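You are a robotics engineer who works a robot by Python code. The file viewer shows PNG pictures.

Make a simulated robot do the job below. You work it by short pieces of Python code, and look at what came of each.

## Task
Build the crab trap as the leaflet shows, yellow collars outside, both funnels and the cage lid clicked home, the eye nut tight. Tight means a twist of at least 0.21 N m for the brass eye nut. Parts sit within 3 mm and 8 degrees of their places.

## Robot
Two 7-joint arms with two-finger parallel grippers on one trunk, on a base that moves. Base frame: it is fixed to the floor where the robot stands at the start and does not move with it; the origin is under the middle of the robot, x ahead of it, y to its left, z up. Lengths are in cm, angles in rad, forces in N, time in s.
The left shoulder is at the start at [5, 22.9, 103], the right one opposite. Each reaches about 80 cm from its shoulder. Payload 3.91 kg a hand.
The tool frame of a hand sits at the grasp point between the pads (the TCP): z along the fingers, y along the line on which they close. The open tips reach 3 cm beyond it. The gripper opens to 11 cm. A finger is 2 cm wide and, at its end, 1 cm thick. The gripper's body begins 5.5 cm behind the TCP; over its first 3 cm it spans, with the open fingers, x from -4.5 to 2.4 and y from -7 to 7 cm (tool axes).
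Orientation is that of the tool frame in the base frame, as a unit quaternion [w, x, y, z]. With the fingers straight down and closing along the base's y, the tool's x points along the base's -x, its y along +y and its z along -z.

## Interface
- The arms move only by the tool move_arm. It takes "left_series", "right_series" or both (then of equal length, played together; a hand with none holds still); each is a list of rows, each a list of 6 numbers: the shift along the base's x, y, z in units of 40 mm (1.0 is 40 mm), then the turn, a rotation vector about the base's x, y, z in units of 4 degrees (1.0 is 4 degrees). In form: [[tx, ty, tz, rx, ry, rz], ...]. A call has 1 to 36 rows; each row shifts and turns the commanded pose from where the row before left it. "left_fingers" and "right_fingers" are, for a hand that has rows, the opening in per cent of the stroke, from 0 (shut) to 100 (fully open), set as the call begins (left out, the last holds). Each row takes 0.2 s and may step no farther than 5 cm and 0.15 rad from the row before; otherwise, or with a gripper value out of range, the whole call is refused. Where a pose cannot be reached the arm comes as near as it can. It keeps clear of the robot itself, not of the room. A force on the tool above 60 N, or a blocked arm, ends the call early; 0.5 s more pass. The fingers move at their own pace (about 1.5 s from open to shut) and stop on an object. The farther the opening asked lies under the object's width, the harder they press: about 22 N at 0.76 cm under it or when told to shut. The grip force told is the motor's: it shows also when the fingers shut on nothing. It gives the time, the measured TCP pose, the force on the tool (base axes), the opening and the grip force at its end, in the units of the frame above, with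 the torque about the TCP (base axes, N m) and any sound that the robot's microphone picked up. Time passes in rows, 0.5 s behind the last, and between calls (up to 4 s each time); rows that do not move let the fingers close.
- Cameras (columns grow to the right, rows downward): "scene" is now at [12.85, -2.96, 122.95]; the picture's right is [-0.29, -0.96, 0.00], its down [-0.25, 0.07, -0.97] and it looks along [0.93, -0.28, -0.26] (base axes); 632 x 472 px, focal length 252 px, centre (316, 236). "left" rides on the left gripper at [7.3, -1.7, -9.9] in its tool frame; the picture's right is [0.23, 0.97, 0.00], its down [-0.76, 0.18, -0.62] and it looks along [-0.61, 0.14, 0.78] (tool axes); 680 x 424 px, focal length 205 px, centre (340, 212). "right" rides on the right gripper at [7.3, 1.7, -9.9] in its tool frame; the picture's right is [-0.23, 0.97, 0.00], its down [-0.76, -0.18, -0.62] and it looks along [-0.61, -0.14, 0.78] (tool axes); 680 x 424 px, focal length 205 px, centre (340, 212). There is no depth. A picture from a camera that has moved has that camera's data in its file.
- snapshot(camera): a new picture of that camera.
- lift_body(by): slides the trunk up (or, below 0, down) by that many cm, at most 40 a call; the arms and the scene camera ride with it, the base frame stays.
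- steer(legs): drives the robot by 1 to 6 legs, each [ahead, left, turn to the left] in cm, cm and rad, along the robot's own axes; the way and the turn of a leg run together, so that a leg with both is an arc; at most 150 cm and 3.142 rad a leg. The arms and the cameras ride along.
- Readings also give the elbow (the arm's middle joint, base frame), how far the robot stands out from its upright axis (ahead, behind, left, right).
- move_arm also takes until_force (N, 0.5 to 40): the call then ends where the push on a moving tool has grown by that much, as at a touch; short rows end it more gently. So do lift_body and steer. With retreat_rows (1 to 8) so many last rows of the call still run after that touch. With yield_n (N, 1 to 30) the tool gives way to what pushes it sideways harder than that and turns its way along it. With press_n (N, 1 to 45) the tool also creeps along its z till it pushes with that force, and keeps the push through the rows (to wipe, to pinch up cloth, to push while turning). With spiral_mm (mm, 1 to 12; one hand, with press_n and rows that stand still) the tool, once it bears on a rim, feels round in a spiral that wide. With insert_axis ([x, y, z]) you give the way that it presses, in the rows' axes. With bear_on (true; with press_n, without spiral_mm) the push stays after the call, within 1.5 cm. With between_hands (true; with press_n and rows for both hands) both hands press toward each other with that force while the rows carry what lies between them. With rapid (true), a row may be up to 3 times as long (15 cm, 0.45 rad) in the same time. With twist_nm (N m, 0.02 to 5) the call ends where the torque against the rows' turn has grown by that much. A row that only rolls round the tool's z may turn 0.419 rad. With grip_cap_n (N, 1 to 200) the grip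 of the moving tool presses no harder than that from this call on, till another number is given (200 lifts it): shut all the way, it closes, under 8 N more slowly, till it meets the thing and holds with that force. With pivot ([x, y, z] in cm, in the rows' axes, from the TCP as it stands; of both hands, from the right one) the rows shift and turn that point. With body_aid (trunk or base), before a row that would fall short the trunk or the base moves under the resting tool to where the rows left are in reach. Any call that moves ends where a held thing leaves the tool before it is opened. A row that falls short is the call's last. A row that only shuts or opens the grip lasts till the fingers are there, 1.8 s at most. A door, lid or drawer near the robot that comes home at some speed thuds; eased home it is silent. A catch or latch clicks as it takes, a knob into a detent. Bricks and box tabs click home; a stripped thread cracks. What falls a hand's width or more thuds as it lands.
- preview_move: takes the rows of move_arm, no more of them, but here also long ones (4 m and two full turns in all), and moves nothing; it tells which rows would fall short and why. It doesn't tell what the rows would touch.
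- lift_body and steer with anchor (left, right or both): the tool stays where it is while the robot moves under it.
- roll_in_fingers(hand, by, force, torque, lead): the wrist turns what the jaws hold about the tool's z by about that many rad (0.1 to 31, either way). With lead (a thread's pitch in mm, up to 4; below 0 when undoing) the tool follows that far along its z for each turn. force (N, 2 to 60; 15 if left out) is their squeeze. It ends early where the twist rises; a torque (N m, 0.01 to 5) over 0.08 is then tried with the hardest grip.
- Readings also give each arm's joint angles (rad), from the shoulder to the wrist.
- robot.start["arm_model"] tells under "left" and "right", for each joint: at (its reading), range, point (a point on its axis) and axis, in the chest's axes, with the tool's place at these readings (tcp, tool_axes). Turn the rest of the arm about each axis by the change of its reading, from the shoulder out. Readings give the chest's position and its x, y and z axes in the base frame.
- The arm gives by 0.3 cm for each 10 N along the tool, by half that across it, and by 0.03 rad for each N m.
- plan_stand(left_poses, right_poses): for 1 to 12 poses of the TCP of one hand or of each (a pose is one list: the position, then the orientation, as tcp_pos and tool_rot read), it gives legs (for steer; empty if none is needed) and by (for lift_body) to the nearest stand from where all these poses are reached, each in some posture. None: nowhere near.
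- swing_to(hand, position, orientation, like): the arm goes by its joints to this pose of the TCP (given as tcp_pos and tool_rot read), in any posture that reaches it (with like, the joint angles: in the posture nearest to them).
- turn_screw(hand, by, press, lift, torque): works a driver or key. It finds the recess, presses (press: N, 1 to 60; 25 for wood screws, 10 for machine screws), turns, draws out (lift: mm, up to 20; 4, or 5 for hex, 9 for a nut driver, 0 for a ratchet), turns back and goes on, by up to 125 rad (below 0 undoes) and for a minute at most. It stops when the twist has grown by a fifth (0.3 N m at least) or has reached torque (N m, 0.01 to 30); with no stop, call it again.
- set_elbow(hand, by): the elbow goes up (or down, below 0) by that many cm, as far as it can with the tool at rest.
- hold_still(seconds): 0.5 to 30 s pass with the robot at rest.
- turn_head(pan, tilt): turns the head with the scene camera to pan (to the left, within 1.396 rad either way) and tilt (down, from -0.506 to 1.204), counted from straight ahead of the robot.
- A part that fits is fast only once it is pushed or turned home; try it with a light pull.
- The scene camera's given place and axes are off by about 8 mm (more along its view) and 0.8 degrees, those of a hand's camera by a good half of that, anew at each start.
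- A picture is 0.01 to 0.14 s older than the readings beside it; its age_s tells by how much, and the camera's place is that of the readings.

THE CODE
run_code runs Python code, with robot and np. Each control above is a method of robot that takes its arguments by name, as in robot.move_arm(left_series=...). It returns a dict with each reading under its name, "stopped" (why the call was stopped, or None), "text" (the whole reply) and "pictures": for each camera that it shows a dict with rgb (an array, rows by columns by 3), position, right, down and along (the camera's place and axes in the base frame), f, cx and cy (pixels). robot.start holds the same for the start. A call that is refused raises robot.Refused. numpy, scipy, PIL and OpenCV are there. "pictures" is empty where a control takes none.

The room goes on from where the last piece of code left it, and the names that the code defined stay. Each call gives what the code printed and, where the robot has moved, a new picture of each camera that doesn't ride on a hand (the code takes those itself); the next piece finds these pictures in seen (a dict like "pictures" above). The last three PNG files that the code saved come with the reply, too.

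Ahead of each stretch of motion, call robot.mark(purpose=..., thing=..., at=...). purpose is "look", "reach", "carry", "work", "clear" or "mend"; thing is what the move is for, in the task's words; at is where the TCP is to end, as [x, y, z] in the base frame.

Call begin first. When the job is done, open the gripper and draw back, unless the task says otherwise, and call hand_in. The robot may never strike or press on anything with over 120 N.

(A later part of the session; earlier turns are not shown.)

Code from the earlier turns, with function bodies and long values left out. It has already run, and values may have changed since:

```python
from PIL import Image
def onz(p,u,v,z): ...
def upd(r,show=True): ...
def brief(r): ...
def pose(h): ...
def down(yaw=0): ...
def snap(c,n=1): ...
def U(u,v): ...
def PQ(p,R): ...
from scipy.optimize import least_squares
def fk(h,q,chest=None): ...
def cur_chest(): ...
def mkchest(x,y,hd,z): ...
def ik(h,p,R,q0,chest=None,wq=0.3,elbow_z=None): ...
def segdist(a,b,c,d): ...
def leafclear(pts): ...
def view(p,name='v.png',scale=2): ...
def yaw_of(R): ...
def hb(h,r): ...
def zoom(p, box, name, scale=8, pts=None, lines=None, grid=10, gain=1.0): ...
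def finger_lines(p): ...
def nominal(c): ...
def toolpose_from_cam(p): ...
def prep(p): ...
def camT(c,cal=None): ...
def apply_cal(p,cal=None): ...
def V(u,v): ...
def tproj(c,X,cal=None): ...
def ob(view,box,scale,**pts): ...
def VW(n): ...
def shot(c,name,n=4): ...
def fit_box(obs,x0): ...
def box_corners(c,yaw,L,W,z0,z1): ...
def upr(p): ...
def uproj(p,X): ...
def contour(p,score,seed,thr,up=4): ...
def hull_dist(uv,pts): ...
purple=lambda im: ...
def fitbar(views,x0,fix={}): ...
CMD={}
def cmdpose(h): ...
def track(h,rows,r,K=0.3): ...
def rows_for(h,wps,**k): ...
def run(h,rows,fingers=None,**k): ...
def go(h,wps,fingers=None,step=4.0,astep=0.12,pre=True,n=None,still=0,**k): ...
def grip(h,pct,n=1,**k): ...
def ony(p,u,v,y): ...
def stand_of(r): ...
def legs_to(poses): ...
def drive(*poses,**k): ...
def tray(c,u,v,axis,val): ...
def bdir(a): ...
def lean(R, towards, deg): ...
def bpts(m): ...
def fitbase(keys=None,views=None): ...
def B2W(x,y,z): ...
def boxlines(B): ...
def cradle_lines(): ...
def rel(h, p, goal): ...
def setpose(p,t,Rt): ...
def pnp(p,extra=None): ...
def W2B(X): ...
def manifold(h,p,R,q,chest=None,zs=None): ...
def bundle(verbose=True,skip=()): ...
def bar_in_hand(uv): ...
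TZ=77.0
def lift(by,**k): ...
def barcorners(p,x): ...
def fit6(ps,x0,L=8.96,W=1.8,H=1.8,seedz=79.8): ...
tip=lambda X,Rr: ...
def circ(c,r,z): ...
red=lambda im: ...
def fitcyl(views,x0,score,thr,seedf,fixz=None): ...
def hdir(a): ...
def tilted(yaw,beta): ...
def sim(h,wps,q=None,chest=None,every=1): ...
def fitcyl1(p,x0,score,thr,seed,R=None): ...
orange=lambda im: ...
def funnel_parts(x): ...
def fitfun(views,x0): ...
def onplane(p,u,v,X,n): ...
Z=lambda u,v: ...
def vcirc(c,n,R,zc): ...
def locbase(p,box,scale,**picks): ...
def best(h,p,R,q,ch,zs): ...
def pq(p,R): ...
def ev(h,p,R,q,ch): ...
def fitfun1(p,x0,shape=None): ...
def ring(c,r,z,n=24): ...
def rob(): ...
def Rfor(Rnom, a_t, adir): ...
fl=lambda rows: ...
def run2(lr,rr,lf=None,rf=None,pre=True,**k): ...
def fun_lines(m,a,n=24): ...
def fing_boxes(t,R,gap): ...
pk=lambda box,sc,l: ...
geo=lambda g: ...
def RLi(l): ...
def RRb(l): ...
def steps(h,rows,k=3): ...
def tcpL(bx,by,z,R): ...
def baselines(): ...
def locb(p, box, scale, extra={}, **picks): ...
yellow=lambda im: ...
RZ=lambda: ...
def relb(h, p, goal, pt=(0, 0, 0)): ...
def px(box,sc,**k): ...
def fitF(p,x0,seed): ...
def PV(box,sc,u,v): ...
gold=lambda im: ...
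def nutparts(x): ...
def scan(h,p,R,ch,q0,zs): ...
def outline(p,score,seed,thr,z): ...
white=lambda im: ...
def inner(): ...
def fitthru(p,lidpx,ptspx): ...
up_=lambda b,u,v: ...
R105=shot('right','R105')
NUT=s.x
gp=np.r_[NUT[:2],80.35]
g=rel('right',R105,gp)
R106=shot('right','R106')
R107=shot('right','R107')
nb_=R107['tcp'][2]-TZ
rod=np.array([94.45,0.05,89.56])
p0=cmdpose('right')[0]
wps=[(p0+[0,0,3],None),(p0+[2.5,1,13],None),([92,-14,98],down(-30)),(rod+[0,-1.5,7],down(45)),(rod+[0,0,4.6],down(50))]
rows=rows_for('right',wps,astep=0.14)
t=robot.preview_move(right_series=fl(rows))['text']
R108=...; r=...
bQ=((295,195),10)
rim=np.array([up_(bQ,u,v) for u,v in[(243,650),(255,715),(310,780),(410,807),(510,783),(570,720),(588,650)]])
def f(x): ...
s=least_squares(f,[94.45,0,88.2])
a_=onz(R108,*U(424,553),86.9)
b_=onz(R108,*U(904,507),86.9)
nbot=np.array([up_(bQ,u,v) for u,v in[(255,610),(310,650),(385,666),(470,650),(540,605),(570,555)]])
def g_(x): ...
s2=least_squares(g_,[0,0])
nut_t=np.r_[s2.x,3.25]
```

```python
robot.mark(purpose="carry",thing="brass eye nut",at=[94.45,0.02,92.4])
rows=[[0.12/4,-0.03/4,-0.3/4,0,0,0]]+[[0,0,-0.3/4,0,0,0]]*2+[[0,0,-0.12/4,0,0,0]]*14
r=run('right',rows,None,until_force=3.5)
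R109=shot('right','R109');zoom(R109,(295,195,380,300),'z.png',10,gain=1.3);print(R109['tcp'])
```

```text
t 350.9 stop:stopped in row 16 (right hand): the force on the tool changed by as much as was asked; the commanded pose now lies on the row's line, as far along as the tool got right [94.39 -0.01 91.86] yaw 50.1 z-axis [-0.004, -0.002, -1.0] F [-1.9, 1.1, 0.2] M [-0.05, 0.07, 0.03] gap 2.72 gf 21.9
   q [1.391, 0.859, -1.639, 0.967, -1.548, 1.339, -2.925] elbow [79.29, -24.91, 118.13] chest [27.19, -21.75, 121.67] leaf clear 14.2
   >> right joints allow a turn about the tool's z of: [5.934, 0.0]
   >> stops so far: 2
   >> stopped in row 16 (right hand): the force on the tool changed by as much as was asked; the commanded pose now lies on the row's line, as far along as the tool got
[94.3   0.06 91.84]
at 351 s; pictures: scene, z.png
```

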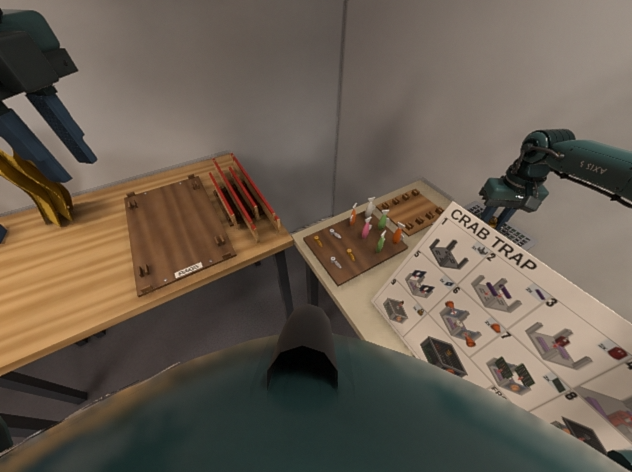

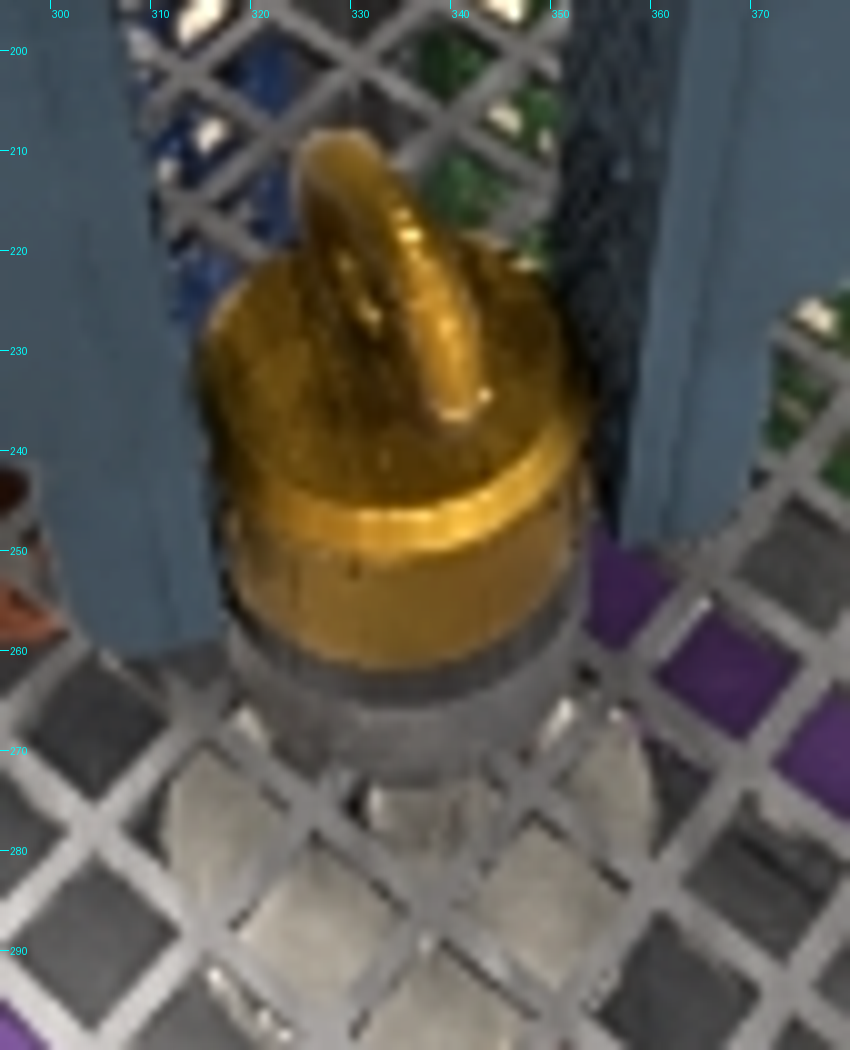

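```python
robot.mark(purpose="work",thing="brass eye nut",at=[94.35,0.03,91.45])
st=np.degrees(0.125)/4
rows=[[-0.07/4,0.04/4,0,0,0,-st*0.5]]+[[0,0,0,0,0,-st]]*35
print(robot.preview_move(right_series=fl(rows))['text'])
z0=pose('right')[0][2]
r=run('right',rows,None,press_n=3,twist_nm=0.12)
R110=shot('right','R110');view(R110,'r110.png');zoom(R110,(295,195,380,300),'z.png',10,gain=1.3);print(R110['tcp'])
```

```text
every row is in reach
t 358.6 stop:None right [94.53  0.1  91.8 ] yaw 155.6 z-axis [-0.004, 0.001, -1.0] F [-3.0, -1.0, 2.2] M [0.04, 0.04, 0.06] gap 2.72 gf 22.0
   q [1.349, 0.86, -1.557, 0.969, -1.6, 1.36, 1.517] elbow [79.36, -25.24, 117.05] chest [27.21, -21.91, 121.75] leaf clear 13.7
   >> right joints allow a turn about the tool's z of: [1.396, -4.363]
   >> stops so far: 2
[94.46  0.02 91.75]
at 359 s; pictures: scene, r110.png, z.png
```

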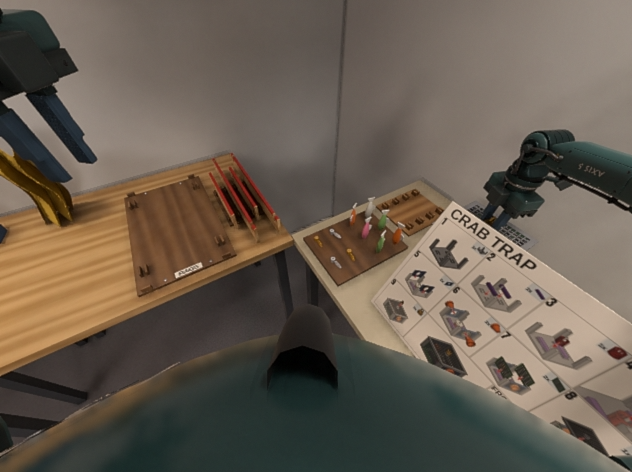

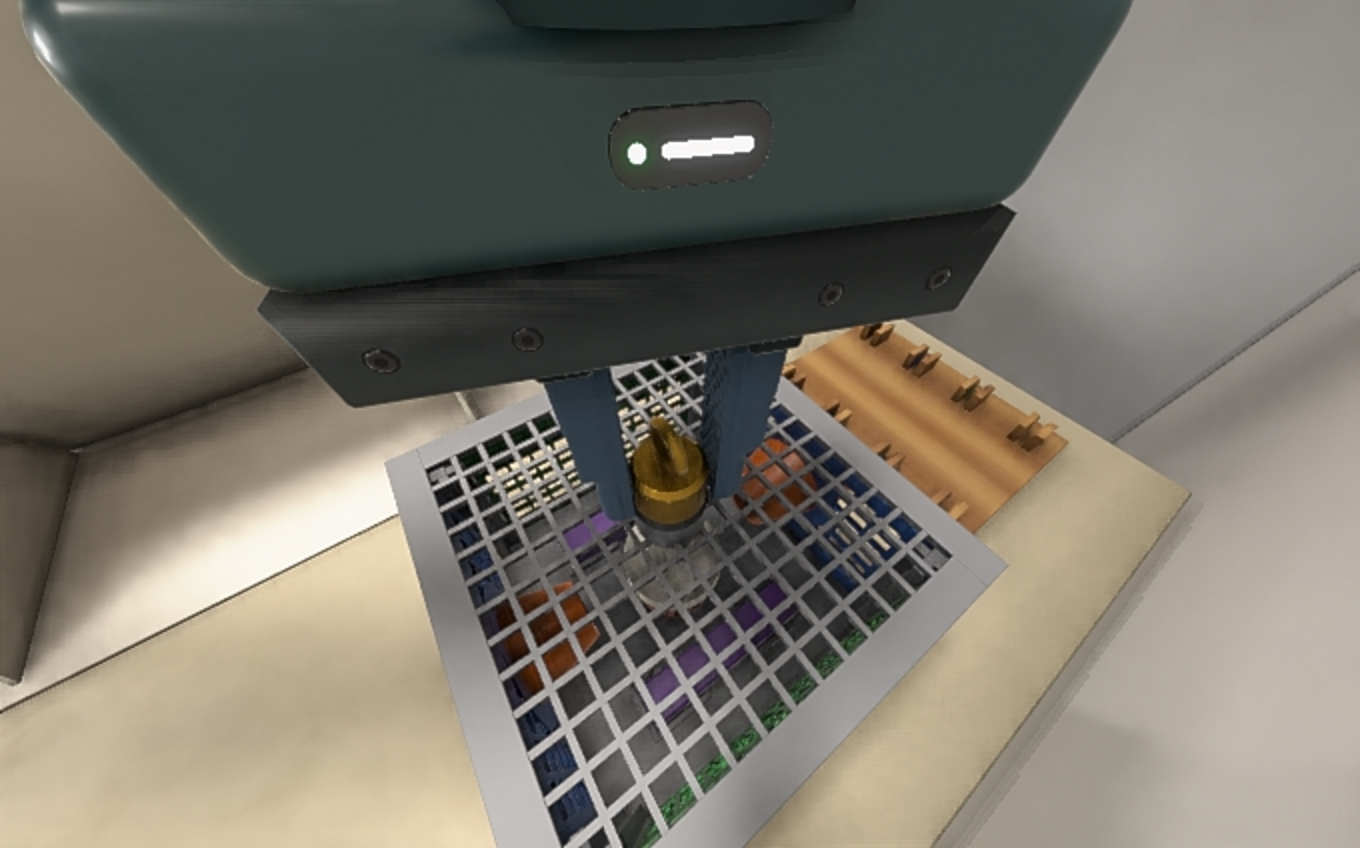

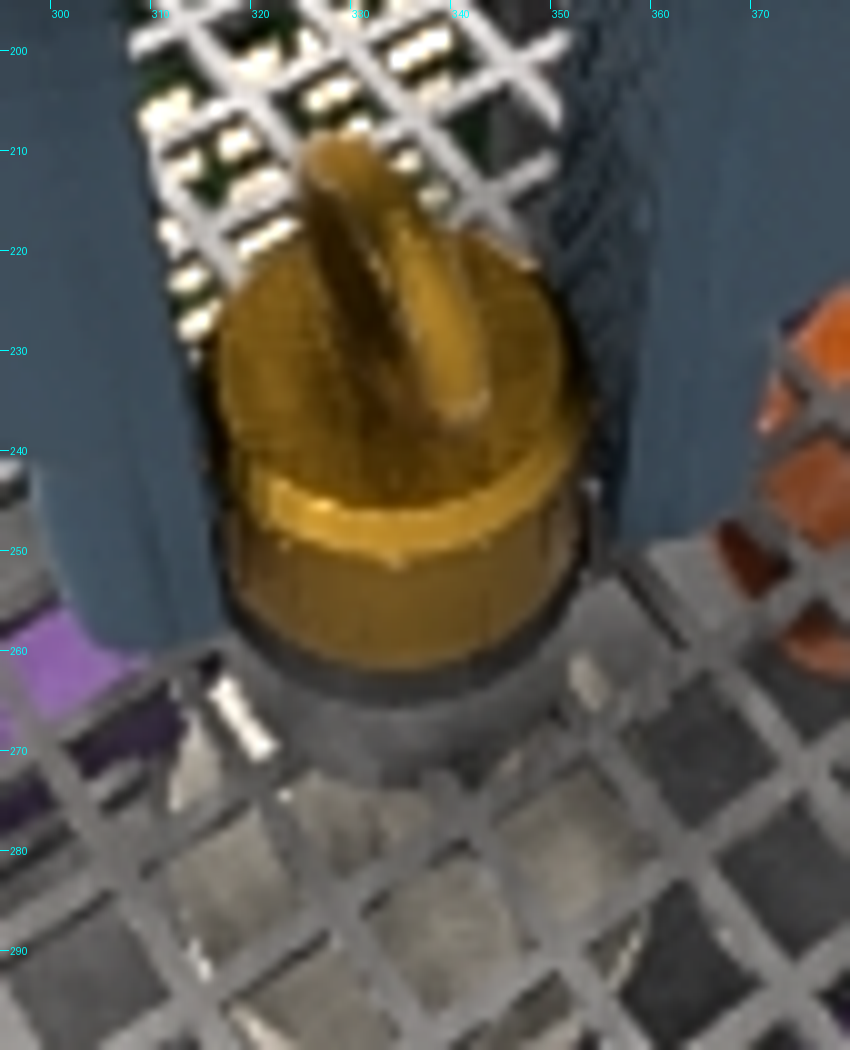

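```python
robot.mark(purpose="work",thing="brass eye nut",at=[94.45,0.05,91.45])
r=robot.roll_in_fingers(hand='right',by=22,force=15,torque=0.28,lead=1.25)
upd(r,False);CMD.clear();hb('right',r)
R111=shot('right','R111');view(R111,'r111.png');zoom(R111,(295,195,380,300),'z.png',10,gain=1.3);print(R111['tcp'])
```

```text
t 424.7 stop:None right [94.47  0.02 91.35] yaw 95.3 z-axis [0.009, -0.008, -1.0] F [-0.2, -0.3, 0.5] M [0.01, 0.03, 0.02] gap 4.25 gf 0.1
   q [1.14, 0.824, -1.141, 0.967, -1.88, 1.496, 2.553] elbow [78.33, -25.17, 113.09] chest [27.26, -21.89, 121.75] leaf clear 9.9
   >> stops so far: 2
   >> fingers rolled: 19.897
   >> strokes: 7
[94.34 -0.05 91.4 ]
at 425 s; pictures: scene, r111.png, z.png
```

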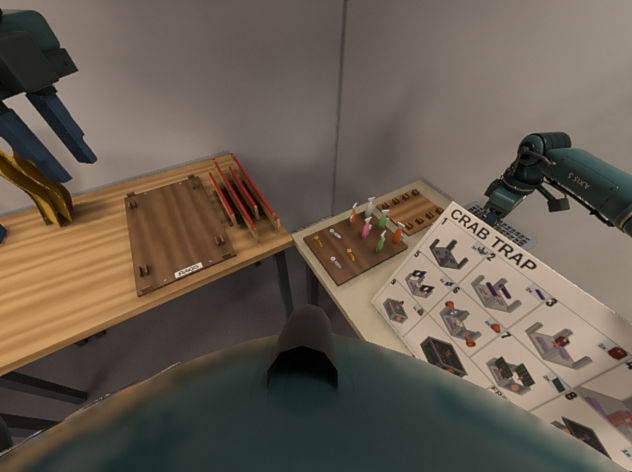

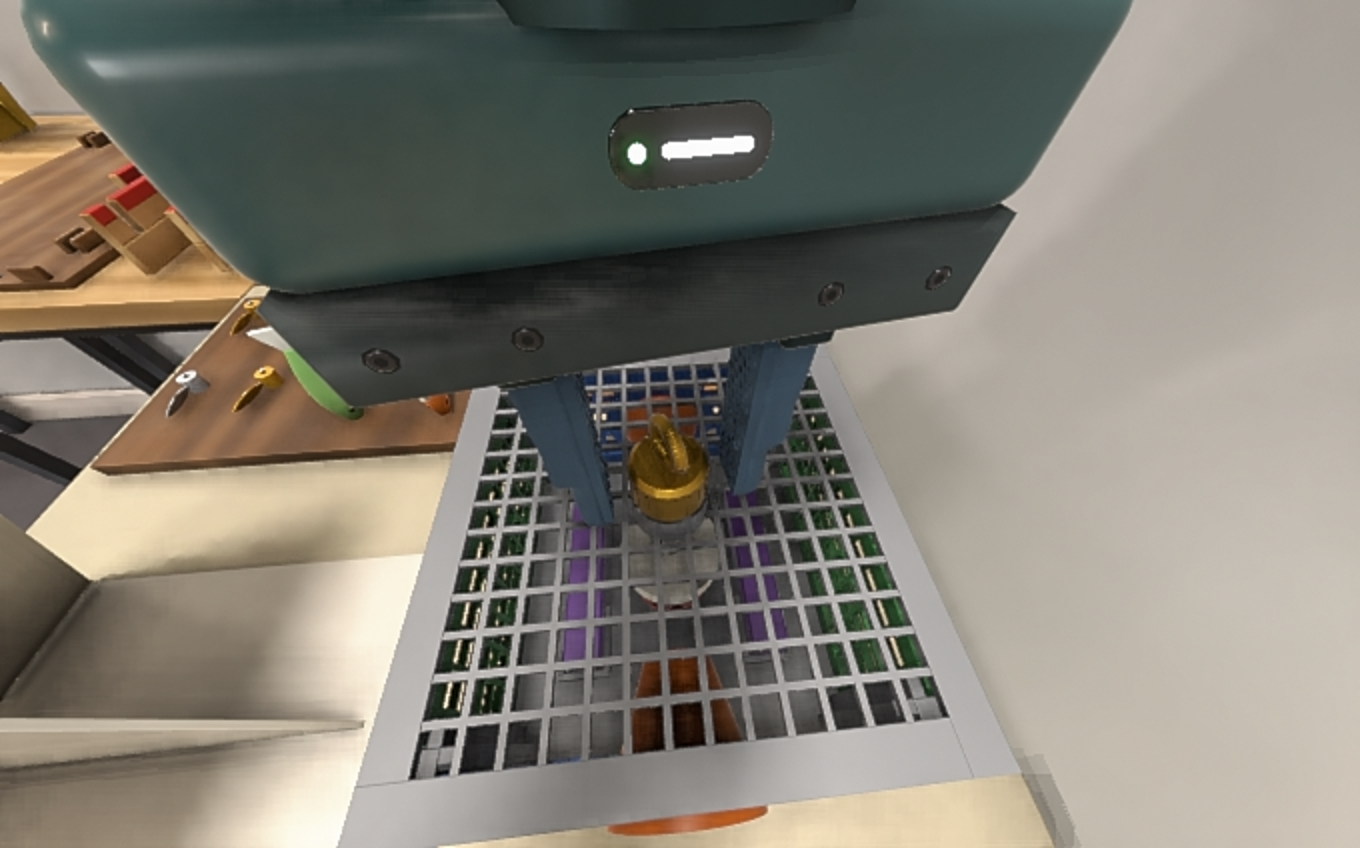

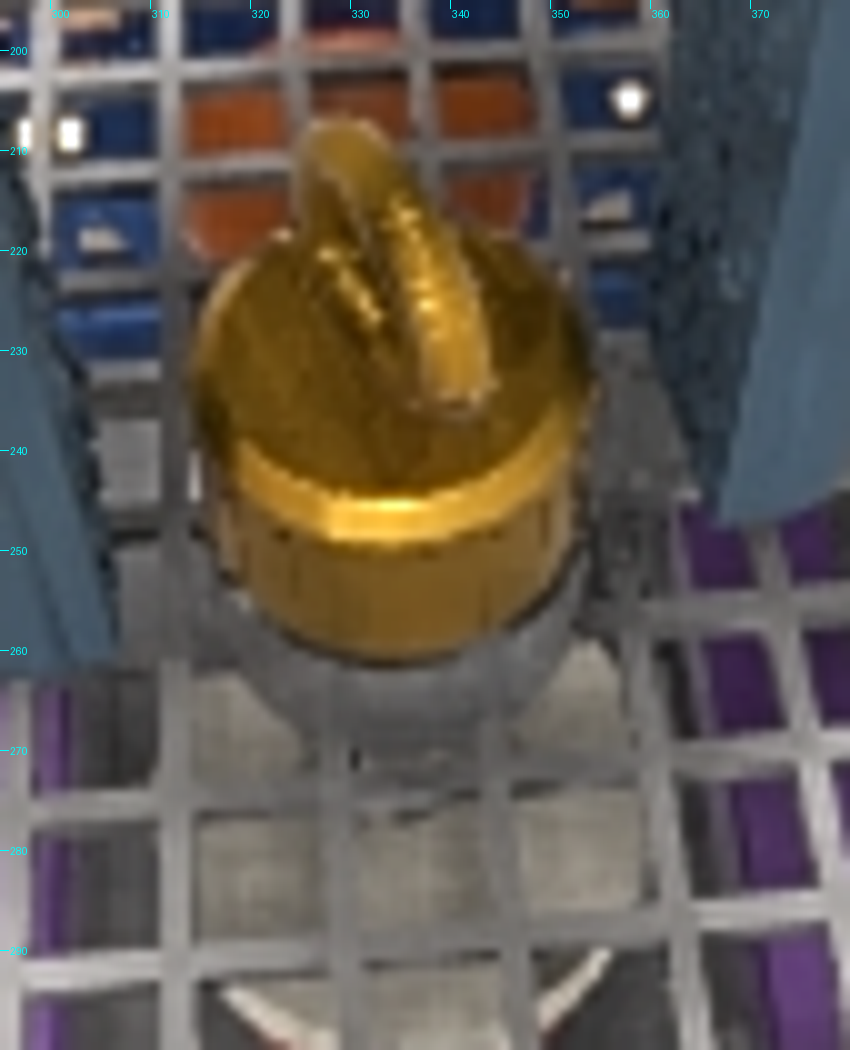

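```python
print(r['text']);print({k:v for k,v in r.items() if k not in('text','pictures')}.keys())
for p,pts in[(R110,[(384,463),(1007,567)]),(R108,[(379,559),(945,503)])]:
    a_,b_=[onz(p,*U(*q),86.9) for q in pts];print((a_+b_)/2,np.degrees(np.arctan2(*(b_-a_)[[1,0]])))
a_,b_=[onz(R111,*U(*q),86.9) for q in[(411,779),(947,716)]];print(a_,b_,np.degrees(np.arctan2(*(b_-a_)[[1,0]])))
```

```text
clock: 424.7
left_tcp_pos: [24.18, 23.09, 122.02]
left_tool_rot: [-0.002, 0.376, 0.927, -0.001]
left_ft_force: [-0.4, 0.9, 0.0]
left_mean force: [-0.01, 0.02, 0.0]
left_moment: [-0.02, 0.01, -0.01]
left_finger_gap: 2.7
left_gripper_force: 0.0
left_joint angles: [2.508, 1.054, -2.033, 1.993, -1.025, 1.742, 2.269]
left_elbow: [-4.54, 18.41, 135.03]
right_tcp_pos: [94.47, 0.02, 91.35]
right_tool_rot: [0.0, 0.739, -0.674, 0.006]
right_ft_force: [-0.2, -0.3, 0.5]
right_mean force: [0.11, -0.08, -0.1]
right_moment: [0.01, 0.03, 0.02]
right_finger_gap: 4.25
right_gripper_force: 0.1
right_joint angles: [1.14, 0.824, -1.141, 0.967, -1.88, 1.496, 2.553]
right_elbow: [78.33, -25.17, 113.09]
trunk travel left (down, up): [-43.8, 6.5]
robot x, y, heading: [27.54, -21.83, 0.983]
stands out: [61.0, 29.5, 55.9, 51.2]
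chest position: [27.26, -21.89, 121.75]
chest axes: [[0.5556, 0.8314, 0.0], [-0.8314, 0.5556, 0.0], [0.0, 0.0, 1.0]]
head pan, tilt: [0.002, 0.848]
stops so far: 2
fingers rolled: 19.897
strokes: 7
dict_keys(['stopped', 'clock', 'left_tcp_pos', 'left_tool_rot', 'left_ft_force', 'left_mean force', 'left_moment', 'left_finger_gap', 'left_gripper_force', 'left_joint angles', 'left_elbow', 'right_tcp_pos', 'right_tool_rot', 'right_ft_force', 'right_mean force', 'right_moment', 'right_finger_gap', 'right_gripper_force', 'right_joint angles', 'right_elbow', 'trunk travel left (down, up)', 'robot x, y, heading', 'stands out', 'chest position', 'chest axes', 'head pan, tilt', 'stops so far', 'fingers rolled', 'strokes'])
[94.53 -0.07 86.9 ] 41.95270308968186
[94.45 -0.02 86.9 ] -47.870680623951614
[86.24 -7.39 86.9 ] [101.71  -8.19  86.9 ] -2.9499267875283195
at 425 s; pictures: none, as the robot has not moved
```

```python
robot.mark(purpose="work",thing="brass eye nut",at=[94.42,0.0,91.6])
p0,R0_=pose('right');CMD['right']=(p0,R0_)
zt_=R0_.apply([0,0,1]);ax=np.cross(zt_,[0,0,-1]);fix=np.degrees(ax)/4
nb2=np.array([up_(bQ,u,v) for u,v in[(250,600),(305,643),(385,661),(470,645),(535,600),(568,550)]])
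nz=R111['tcp'][2]-88.22
s2=least_squares(lambda x:hull_dist(tproj('right',ring(x,1.38,nz,60)[:-1]),nb2),[0,0]);off=R111['R'].apply([s2.x[0],s2.x[1],nz]);print('nut in tool',s2.x,nz,off)
rows=[[off[0]/4,off[1]/4,0.3/4,fix[0],fix[1],0]]+[[0,0,0,0,0,np.degrees(a)/4] for a in(0.2,0.38,0.4,0.4,0.4,0.4,0.4,0.36,0.2)]
r=run('right',rows,None)
R112=shot('right','R112');zoom(R112,(295,195,380,300),'z.png',10,gain=1.3,lines=[ring(R112['tcp'],1.38,88.22)])
```

```text
nut in tool [0.02 0.02] 3.176748948354046 [ 0.01 -0.06 -3.18]
t 427.1 stop:None right [94.52 -0.16 91.55] yaw -84.6 z-axis [0.001, 0.004, -1.0] F [-0.4, 0.7, -0.1] M [-0.01, 0.04, 0.02] gap 4.25 gf 0.1
   q [1.208, 0.852, -1.278, 0.974, -1.773, 1.447, -0.583] elbow [78.9, -25.54, 114.67] chest [27.26, -21.89, 121.75] leaf clear 11.3
   >> right joints allow a turn about the tool's z of: [3.665, -2.443]
   >> stops so far: 2
at 427 s; pictures: scene, z.png
```

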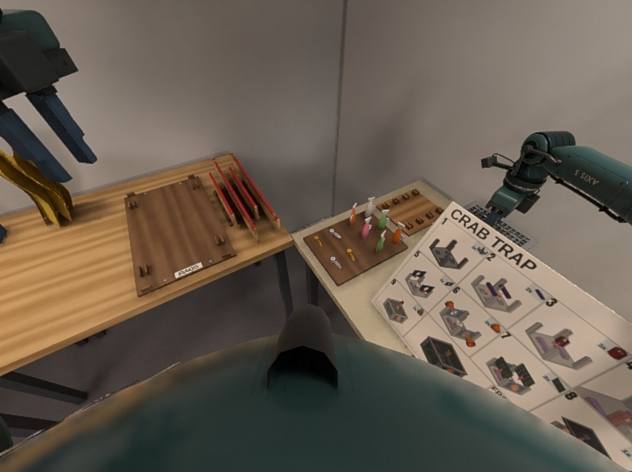

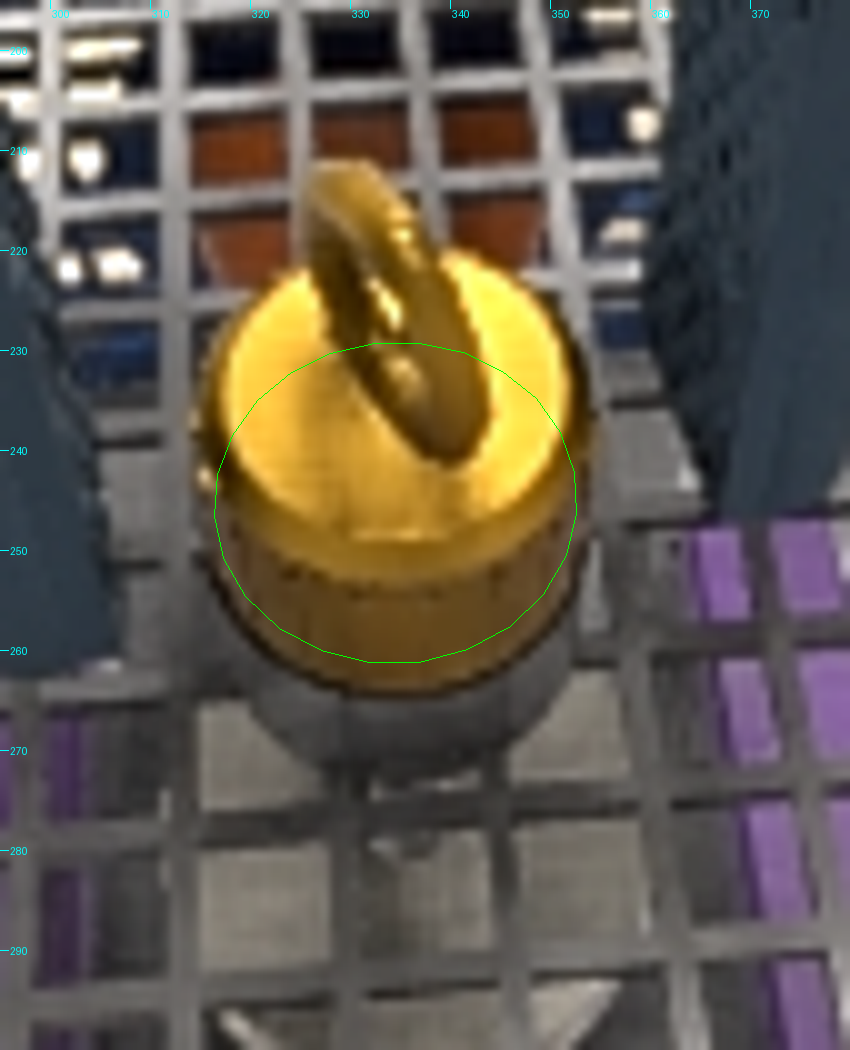

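```python
r=run('right',[[-0.03/4,0.18/4,0,0,0,0]]+[[0]*6]*4,0)
y0=yaw_of(pose('right')[1])
st=np.degrees(0.09)/4
rows=[[0,0,-0.125*0.09/(2*np.pi)/4,0,0,-st]]*36
r=run('right',rows,None,twist_nm=0.1)
print('turned',(y0-yaw_of(pose('right')[1]))%360)
R113=shot('right','R113');view(R113,'r113.png')
```

```text
t 428.1 stop:None right [94.4   0.09 91.62] yaw -84.6 z-axis [-0.001, 0.001, -1.0] F [0.7, -0.6, 0.2] M [0.0, 0.03, 0.02] gap 2.69 gf 22.1
   q [1.21, 0.843, -1.278, 0.965, -1.775, 1.449, -0.585] elbow [78.86, -24.97, 114.86] chest [27.32, -21.78, 121.81] leaf clear 11.4
   >> right joints allow a turn about the tool's z of: [3.665, -2.443]
   >> stops so far: 2
t 430.6 stop:stopped in row 10 (right hand): the torque grew by the amount asked; the commanded pose is now the measured one right [94.53  0.06 91.61] yaw -129.3 z-axis [-0.002, 0.004, -1.0] F [0.9, -1.6, 0.6] M [0.0, 0.0, -0.09] gap 2.69 gf 21.7
   q [1.192, 0.84, -1.243, 0.963, -1.798, 1.459, 0.194] elbow [78.45, -25.32, 114.16] chest [27.31, -21.79, 121.81] leaf clear 11.0
   >> right joints allow a turn about the tool's z of: [2.793, -3.142]
   >> stops so far: 2
   >> stopped in row 10 (right hand): the torque grew by the amount asked; the commanded pose is now the measured one
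turned 44.75882913258259
at 431 s; pictures: scene, r113.png
```

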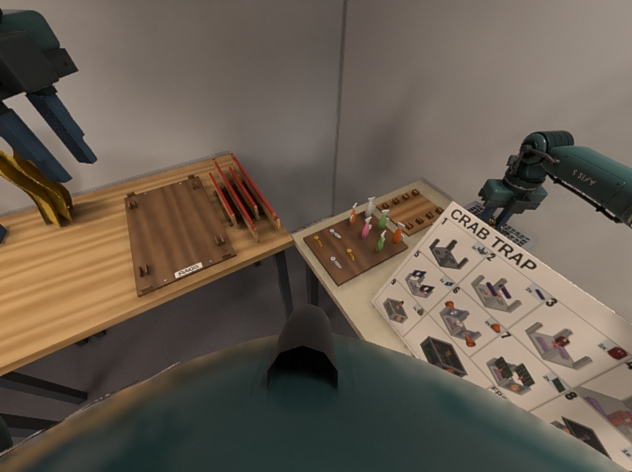

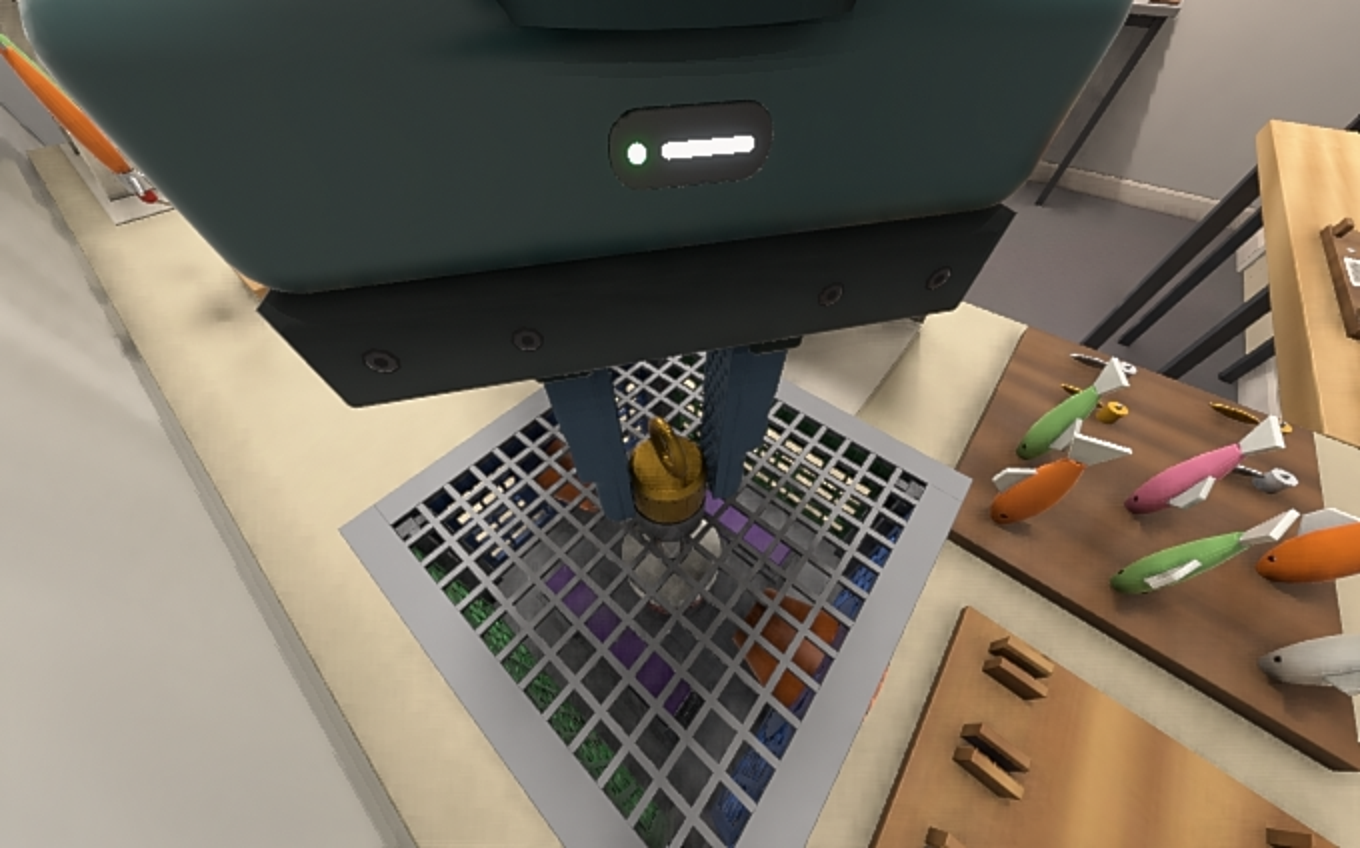

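```python
robot.mark(purpose="work",thing="brass eye nut",at=[94.5,0.05,91.6])
y1=yaw_of(pose('right')[1])
def tight(a,n,lim):
    rows=[[0,0,0,0,0,-np.degrees(a/n)/4]]*n
    r=robot.move_arm(right_series=rows,twist_nm=lim);upd(r,False);CMD.clear()
    print('turned %.1f'%((y1-yaw_of(pose('right')[1]))),'M',r['right_moment'],'F',r['right_ft_force'],r['stopped'],[l for l in r['text'].split('\n') if 'heard' in l]);return r
r=tight(0.08,4,0.42)
```

```text
turned 3.7 M [0.0, 0.0, 0.18] F [1.1, 0.1, -0.4] None []
at 432 s; pictures: scene
```

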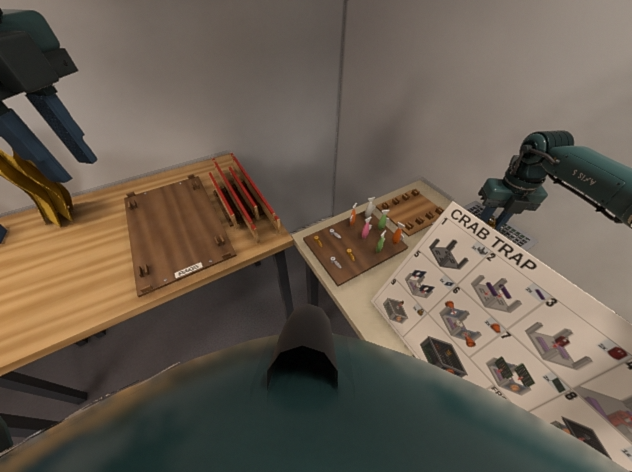

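```python
r=tight(0.08,4,0.2)
```

```text
turned 8.2 M [0.0, -0.04, 0.25] F [0.6, -0.2, 0.3] None []
at 433 s; pictures: scene
```

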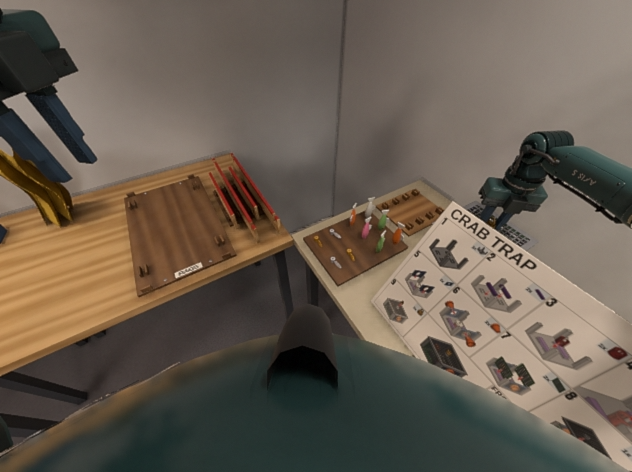

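```python
r=tight(0.06,3,0.15)
R114=shot('right','R114');view(R114,'r114.png')
a=Image.fromarray(upr(R113)).crop((300,200,370,275)).resize((700,750),Image.BICUBIC);b=Image.fromarray(upr(R114)).crop((300,200,370,275)).resize((700,750),Image.BICUBIC)
im=Image.new('RGB',(1400,750));im.paste(a,(0,0));im.paste(b,(700,0));im.save('z.png')
a_,b_=[onz(R113,*U(*q),86.9) for q in[(339,528),(972,479)]];print((a_+b_)/2,np.degrees(np.arctan2(*(b_-a_)[[1,0]])))
```

```text
turned 11.8 M [-0.03, -0.01, 0.27] F [0.5, -0.9, -0.9] None []
[94.41 -0.04 86.9 ] 132.09006604220153
at 433 s; pictures: scene, r114.png, z.png
```

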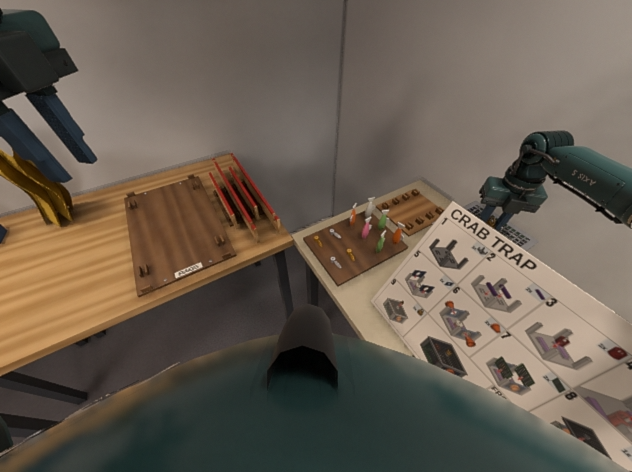

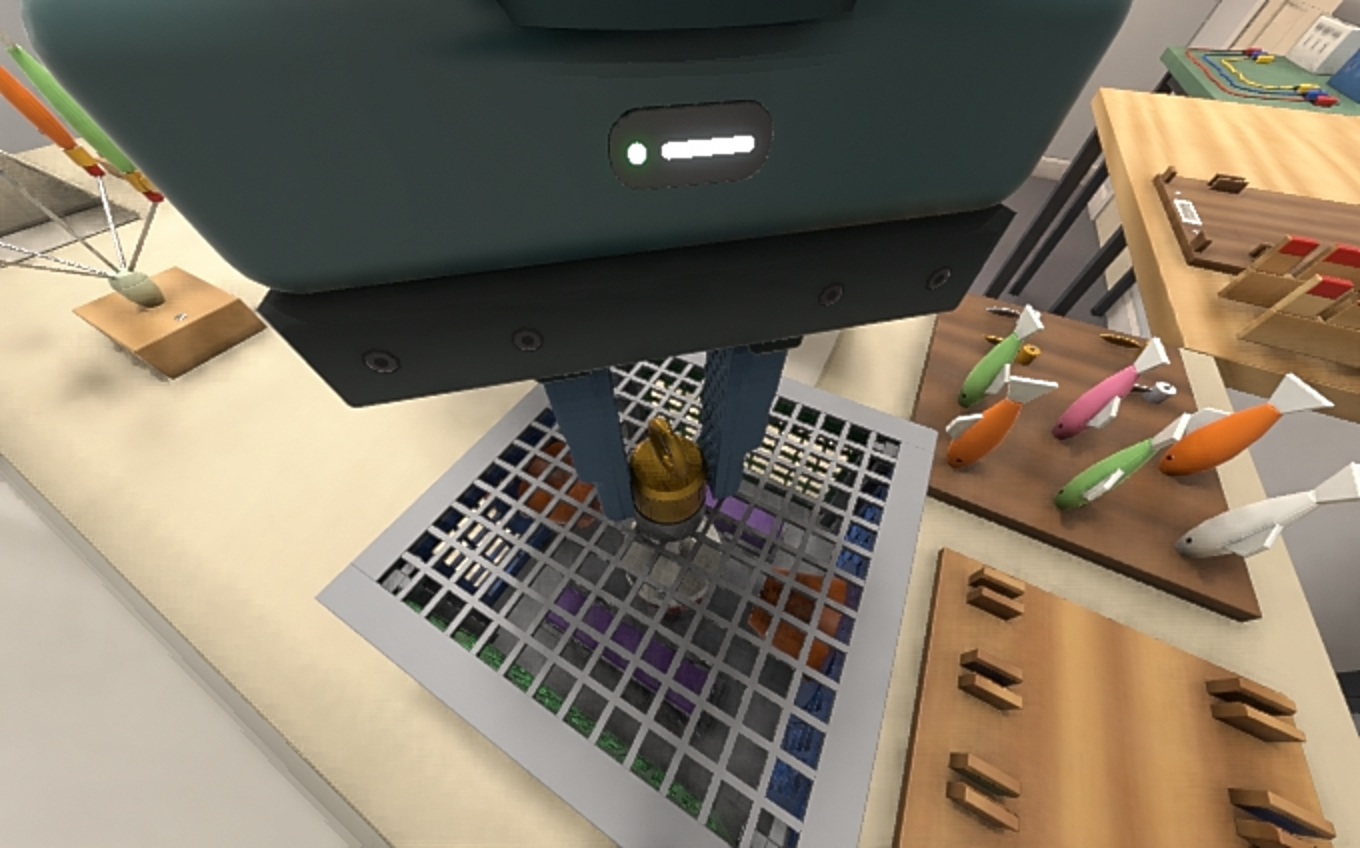

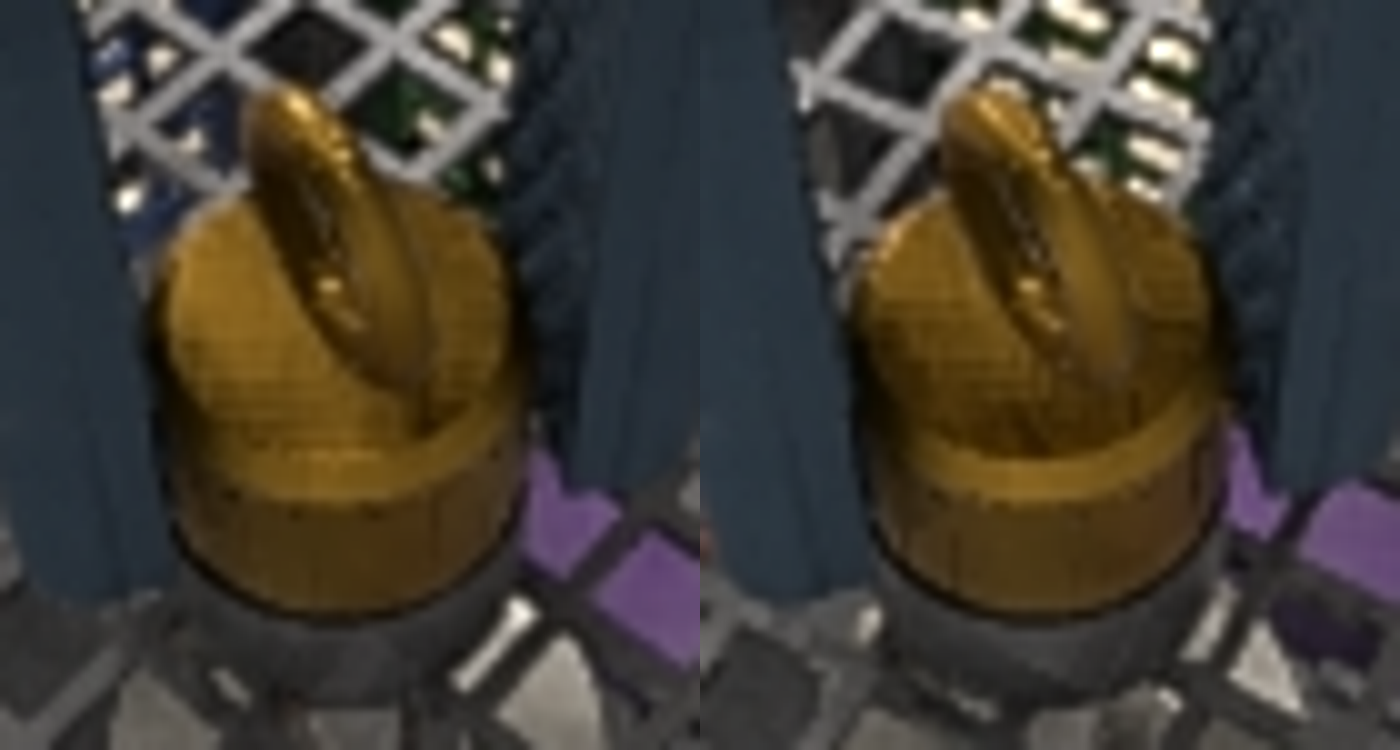

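```python
a_,b_=[onz(R114,*U(*q),86.9) for q in[(316,597),(938,431)]];print((a_+b_)/2,np.degrees(np.arctan2(*(b_-a_)[[1,0]])))
r=tight(0.05,3,0.15)
for i in range(2):
    r=robot.hold_still(seconds=0.5);upd(r,False);print(r['right_moment'])
R115=shot('right','R115');view(R115,'r115.png')
```

```text
[94.38 -0.07 86.9 ] 132.0923212161102
turned 14.7 M [0.0, 0.02, 0.23] F [0.6, 0.4, -0.6] None []
[0.01, -0.01, 0.19]
[0.04, 0.03, 0.09]
at 435 s; pictures: scene, r115.png
```

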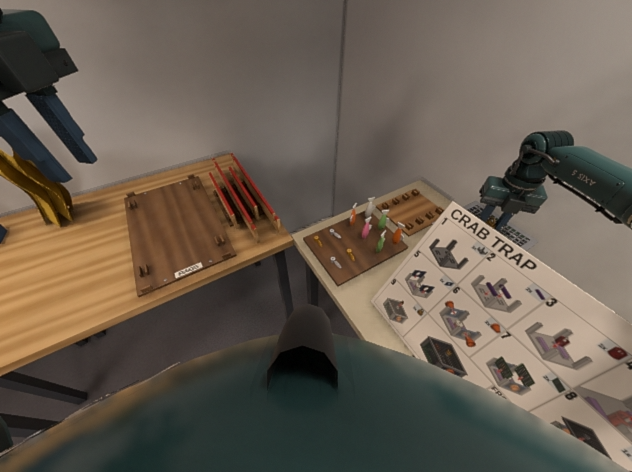

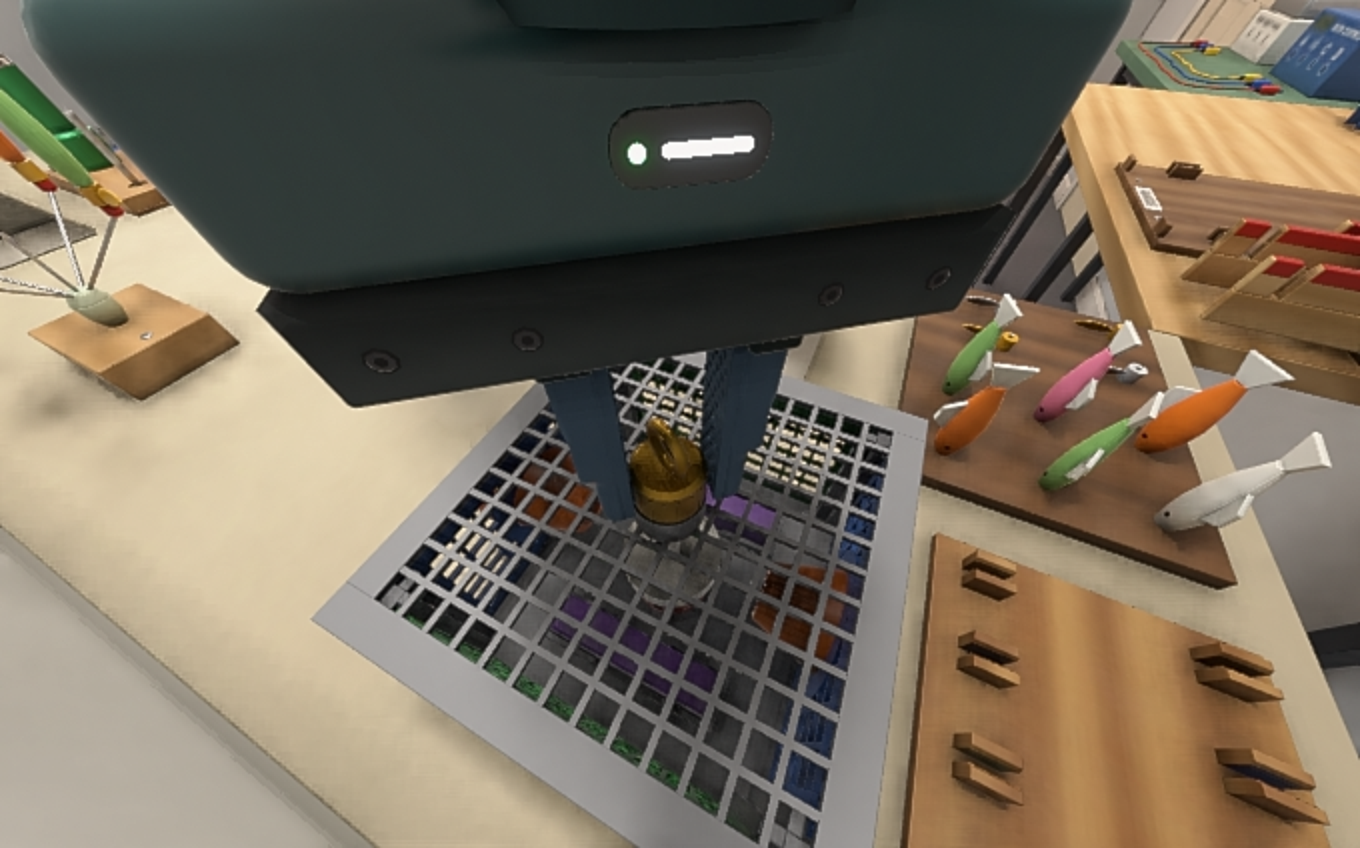

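```python
ims_=[Image.fromarray(np.clip(upr(p)*1.5,0,255).astype(np.uint8)).crop((312,203,356,265)).resize((440,620),Image.BICUBIC) for p in(R113,R114,R115)]
im=Image.new('RGB',(1320,620))
for i,a in enumerate(ims_): im.paste(a,(440*i,0))
im.save('z.png')
a_,b_=[onz(R115,*U(*q),86.9) for q in[(312,619),(927,420)]];print((a_+b_)/2,np.degrees(np.arctan2(*(b_-a_)[[1,0]])))
print([round(yaw_of(p['R']),2) for p in(R112,R113,R114,R115)])
```

```text
[94.49  0.   86.9 ] 132.190014570973
[np.float64(-84.53), np.float64(-129.39), np.float64(-141.0), np.float64(-144.09)]
at 435 s; pictures: z.png
```

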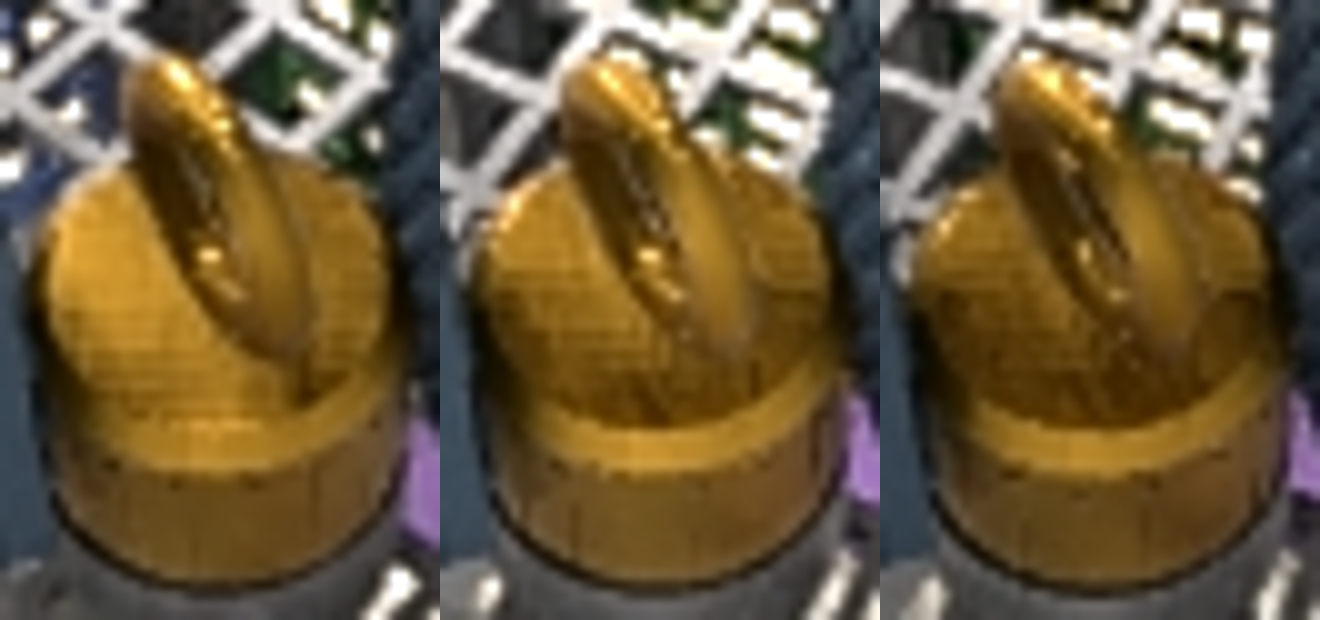

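```python
robot.mark(purpose="work",thing="brass eye nut",at=[94.5,0.05,91.6])
m0=r['right_moment'][2]
r=tight(0.24,14,0.21)
R116=shot('right','R116')
ims_=[Image.fromarray(np.clip(upr(p)*1.5,0,255).astype(np.uint8)).crop((312,203,356,265)).resize((440,620),Image.BICUBIC) for p in(R113,R115,R116)]
im=Image.new('RGB',(1320,620))
for i,a in enumerate(ims_): im.paste(a,(440*i,0))
im.save('z.png');view(R116,'r116.png')
```

```text
turned 28.5 M [-0.01, 0.0, 0.19] F [2.9, -2.3, -0.7] None []
at 440 s; pictures: scene, z.png, r116.png
```

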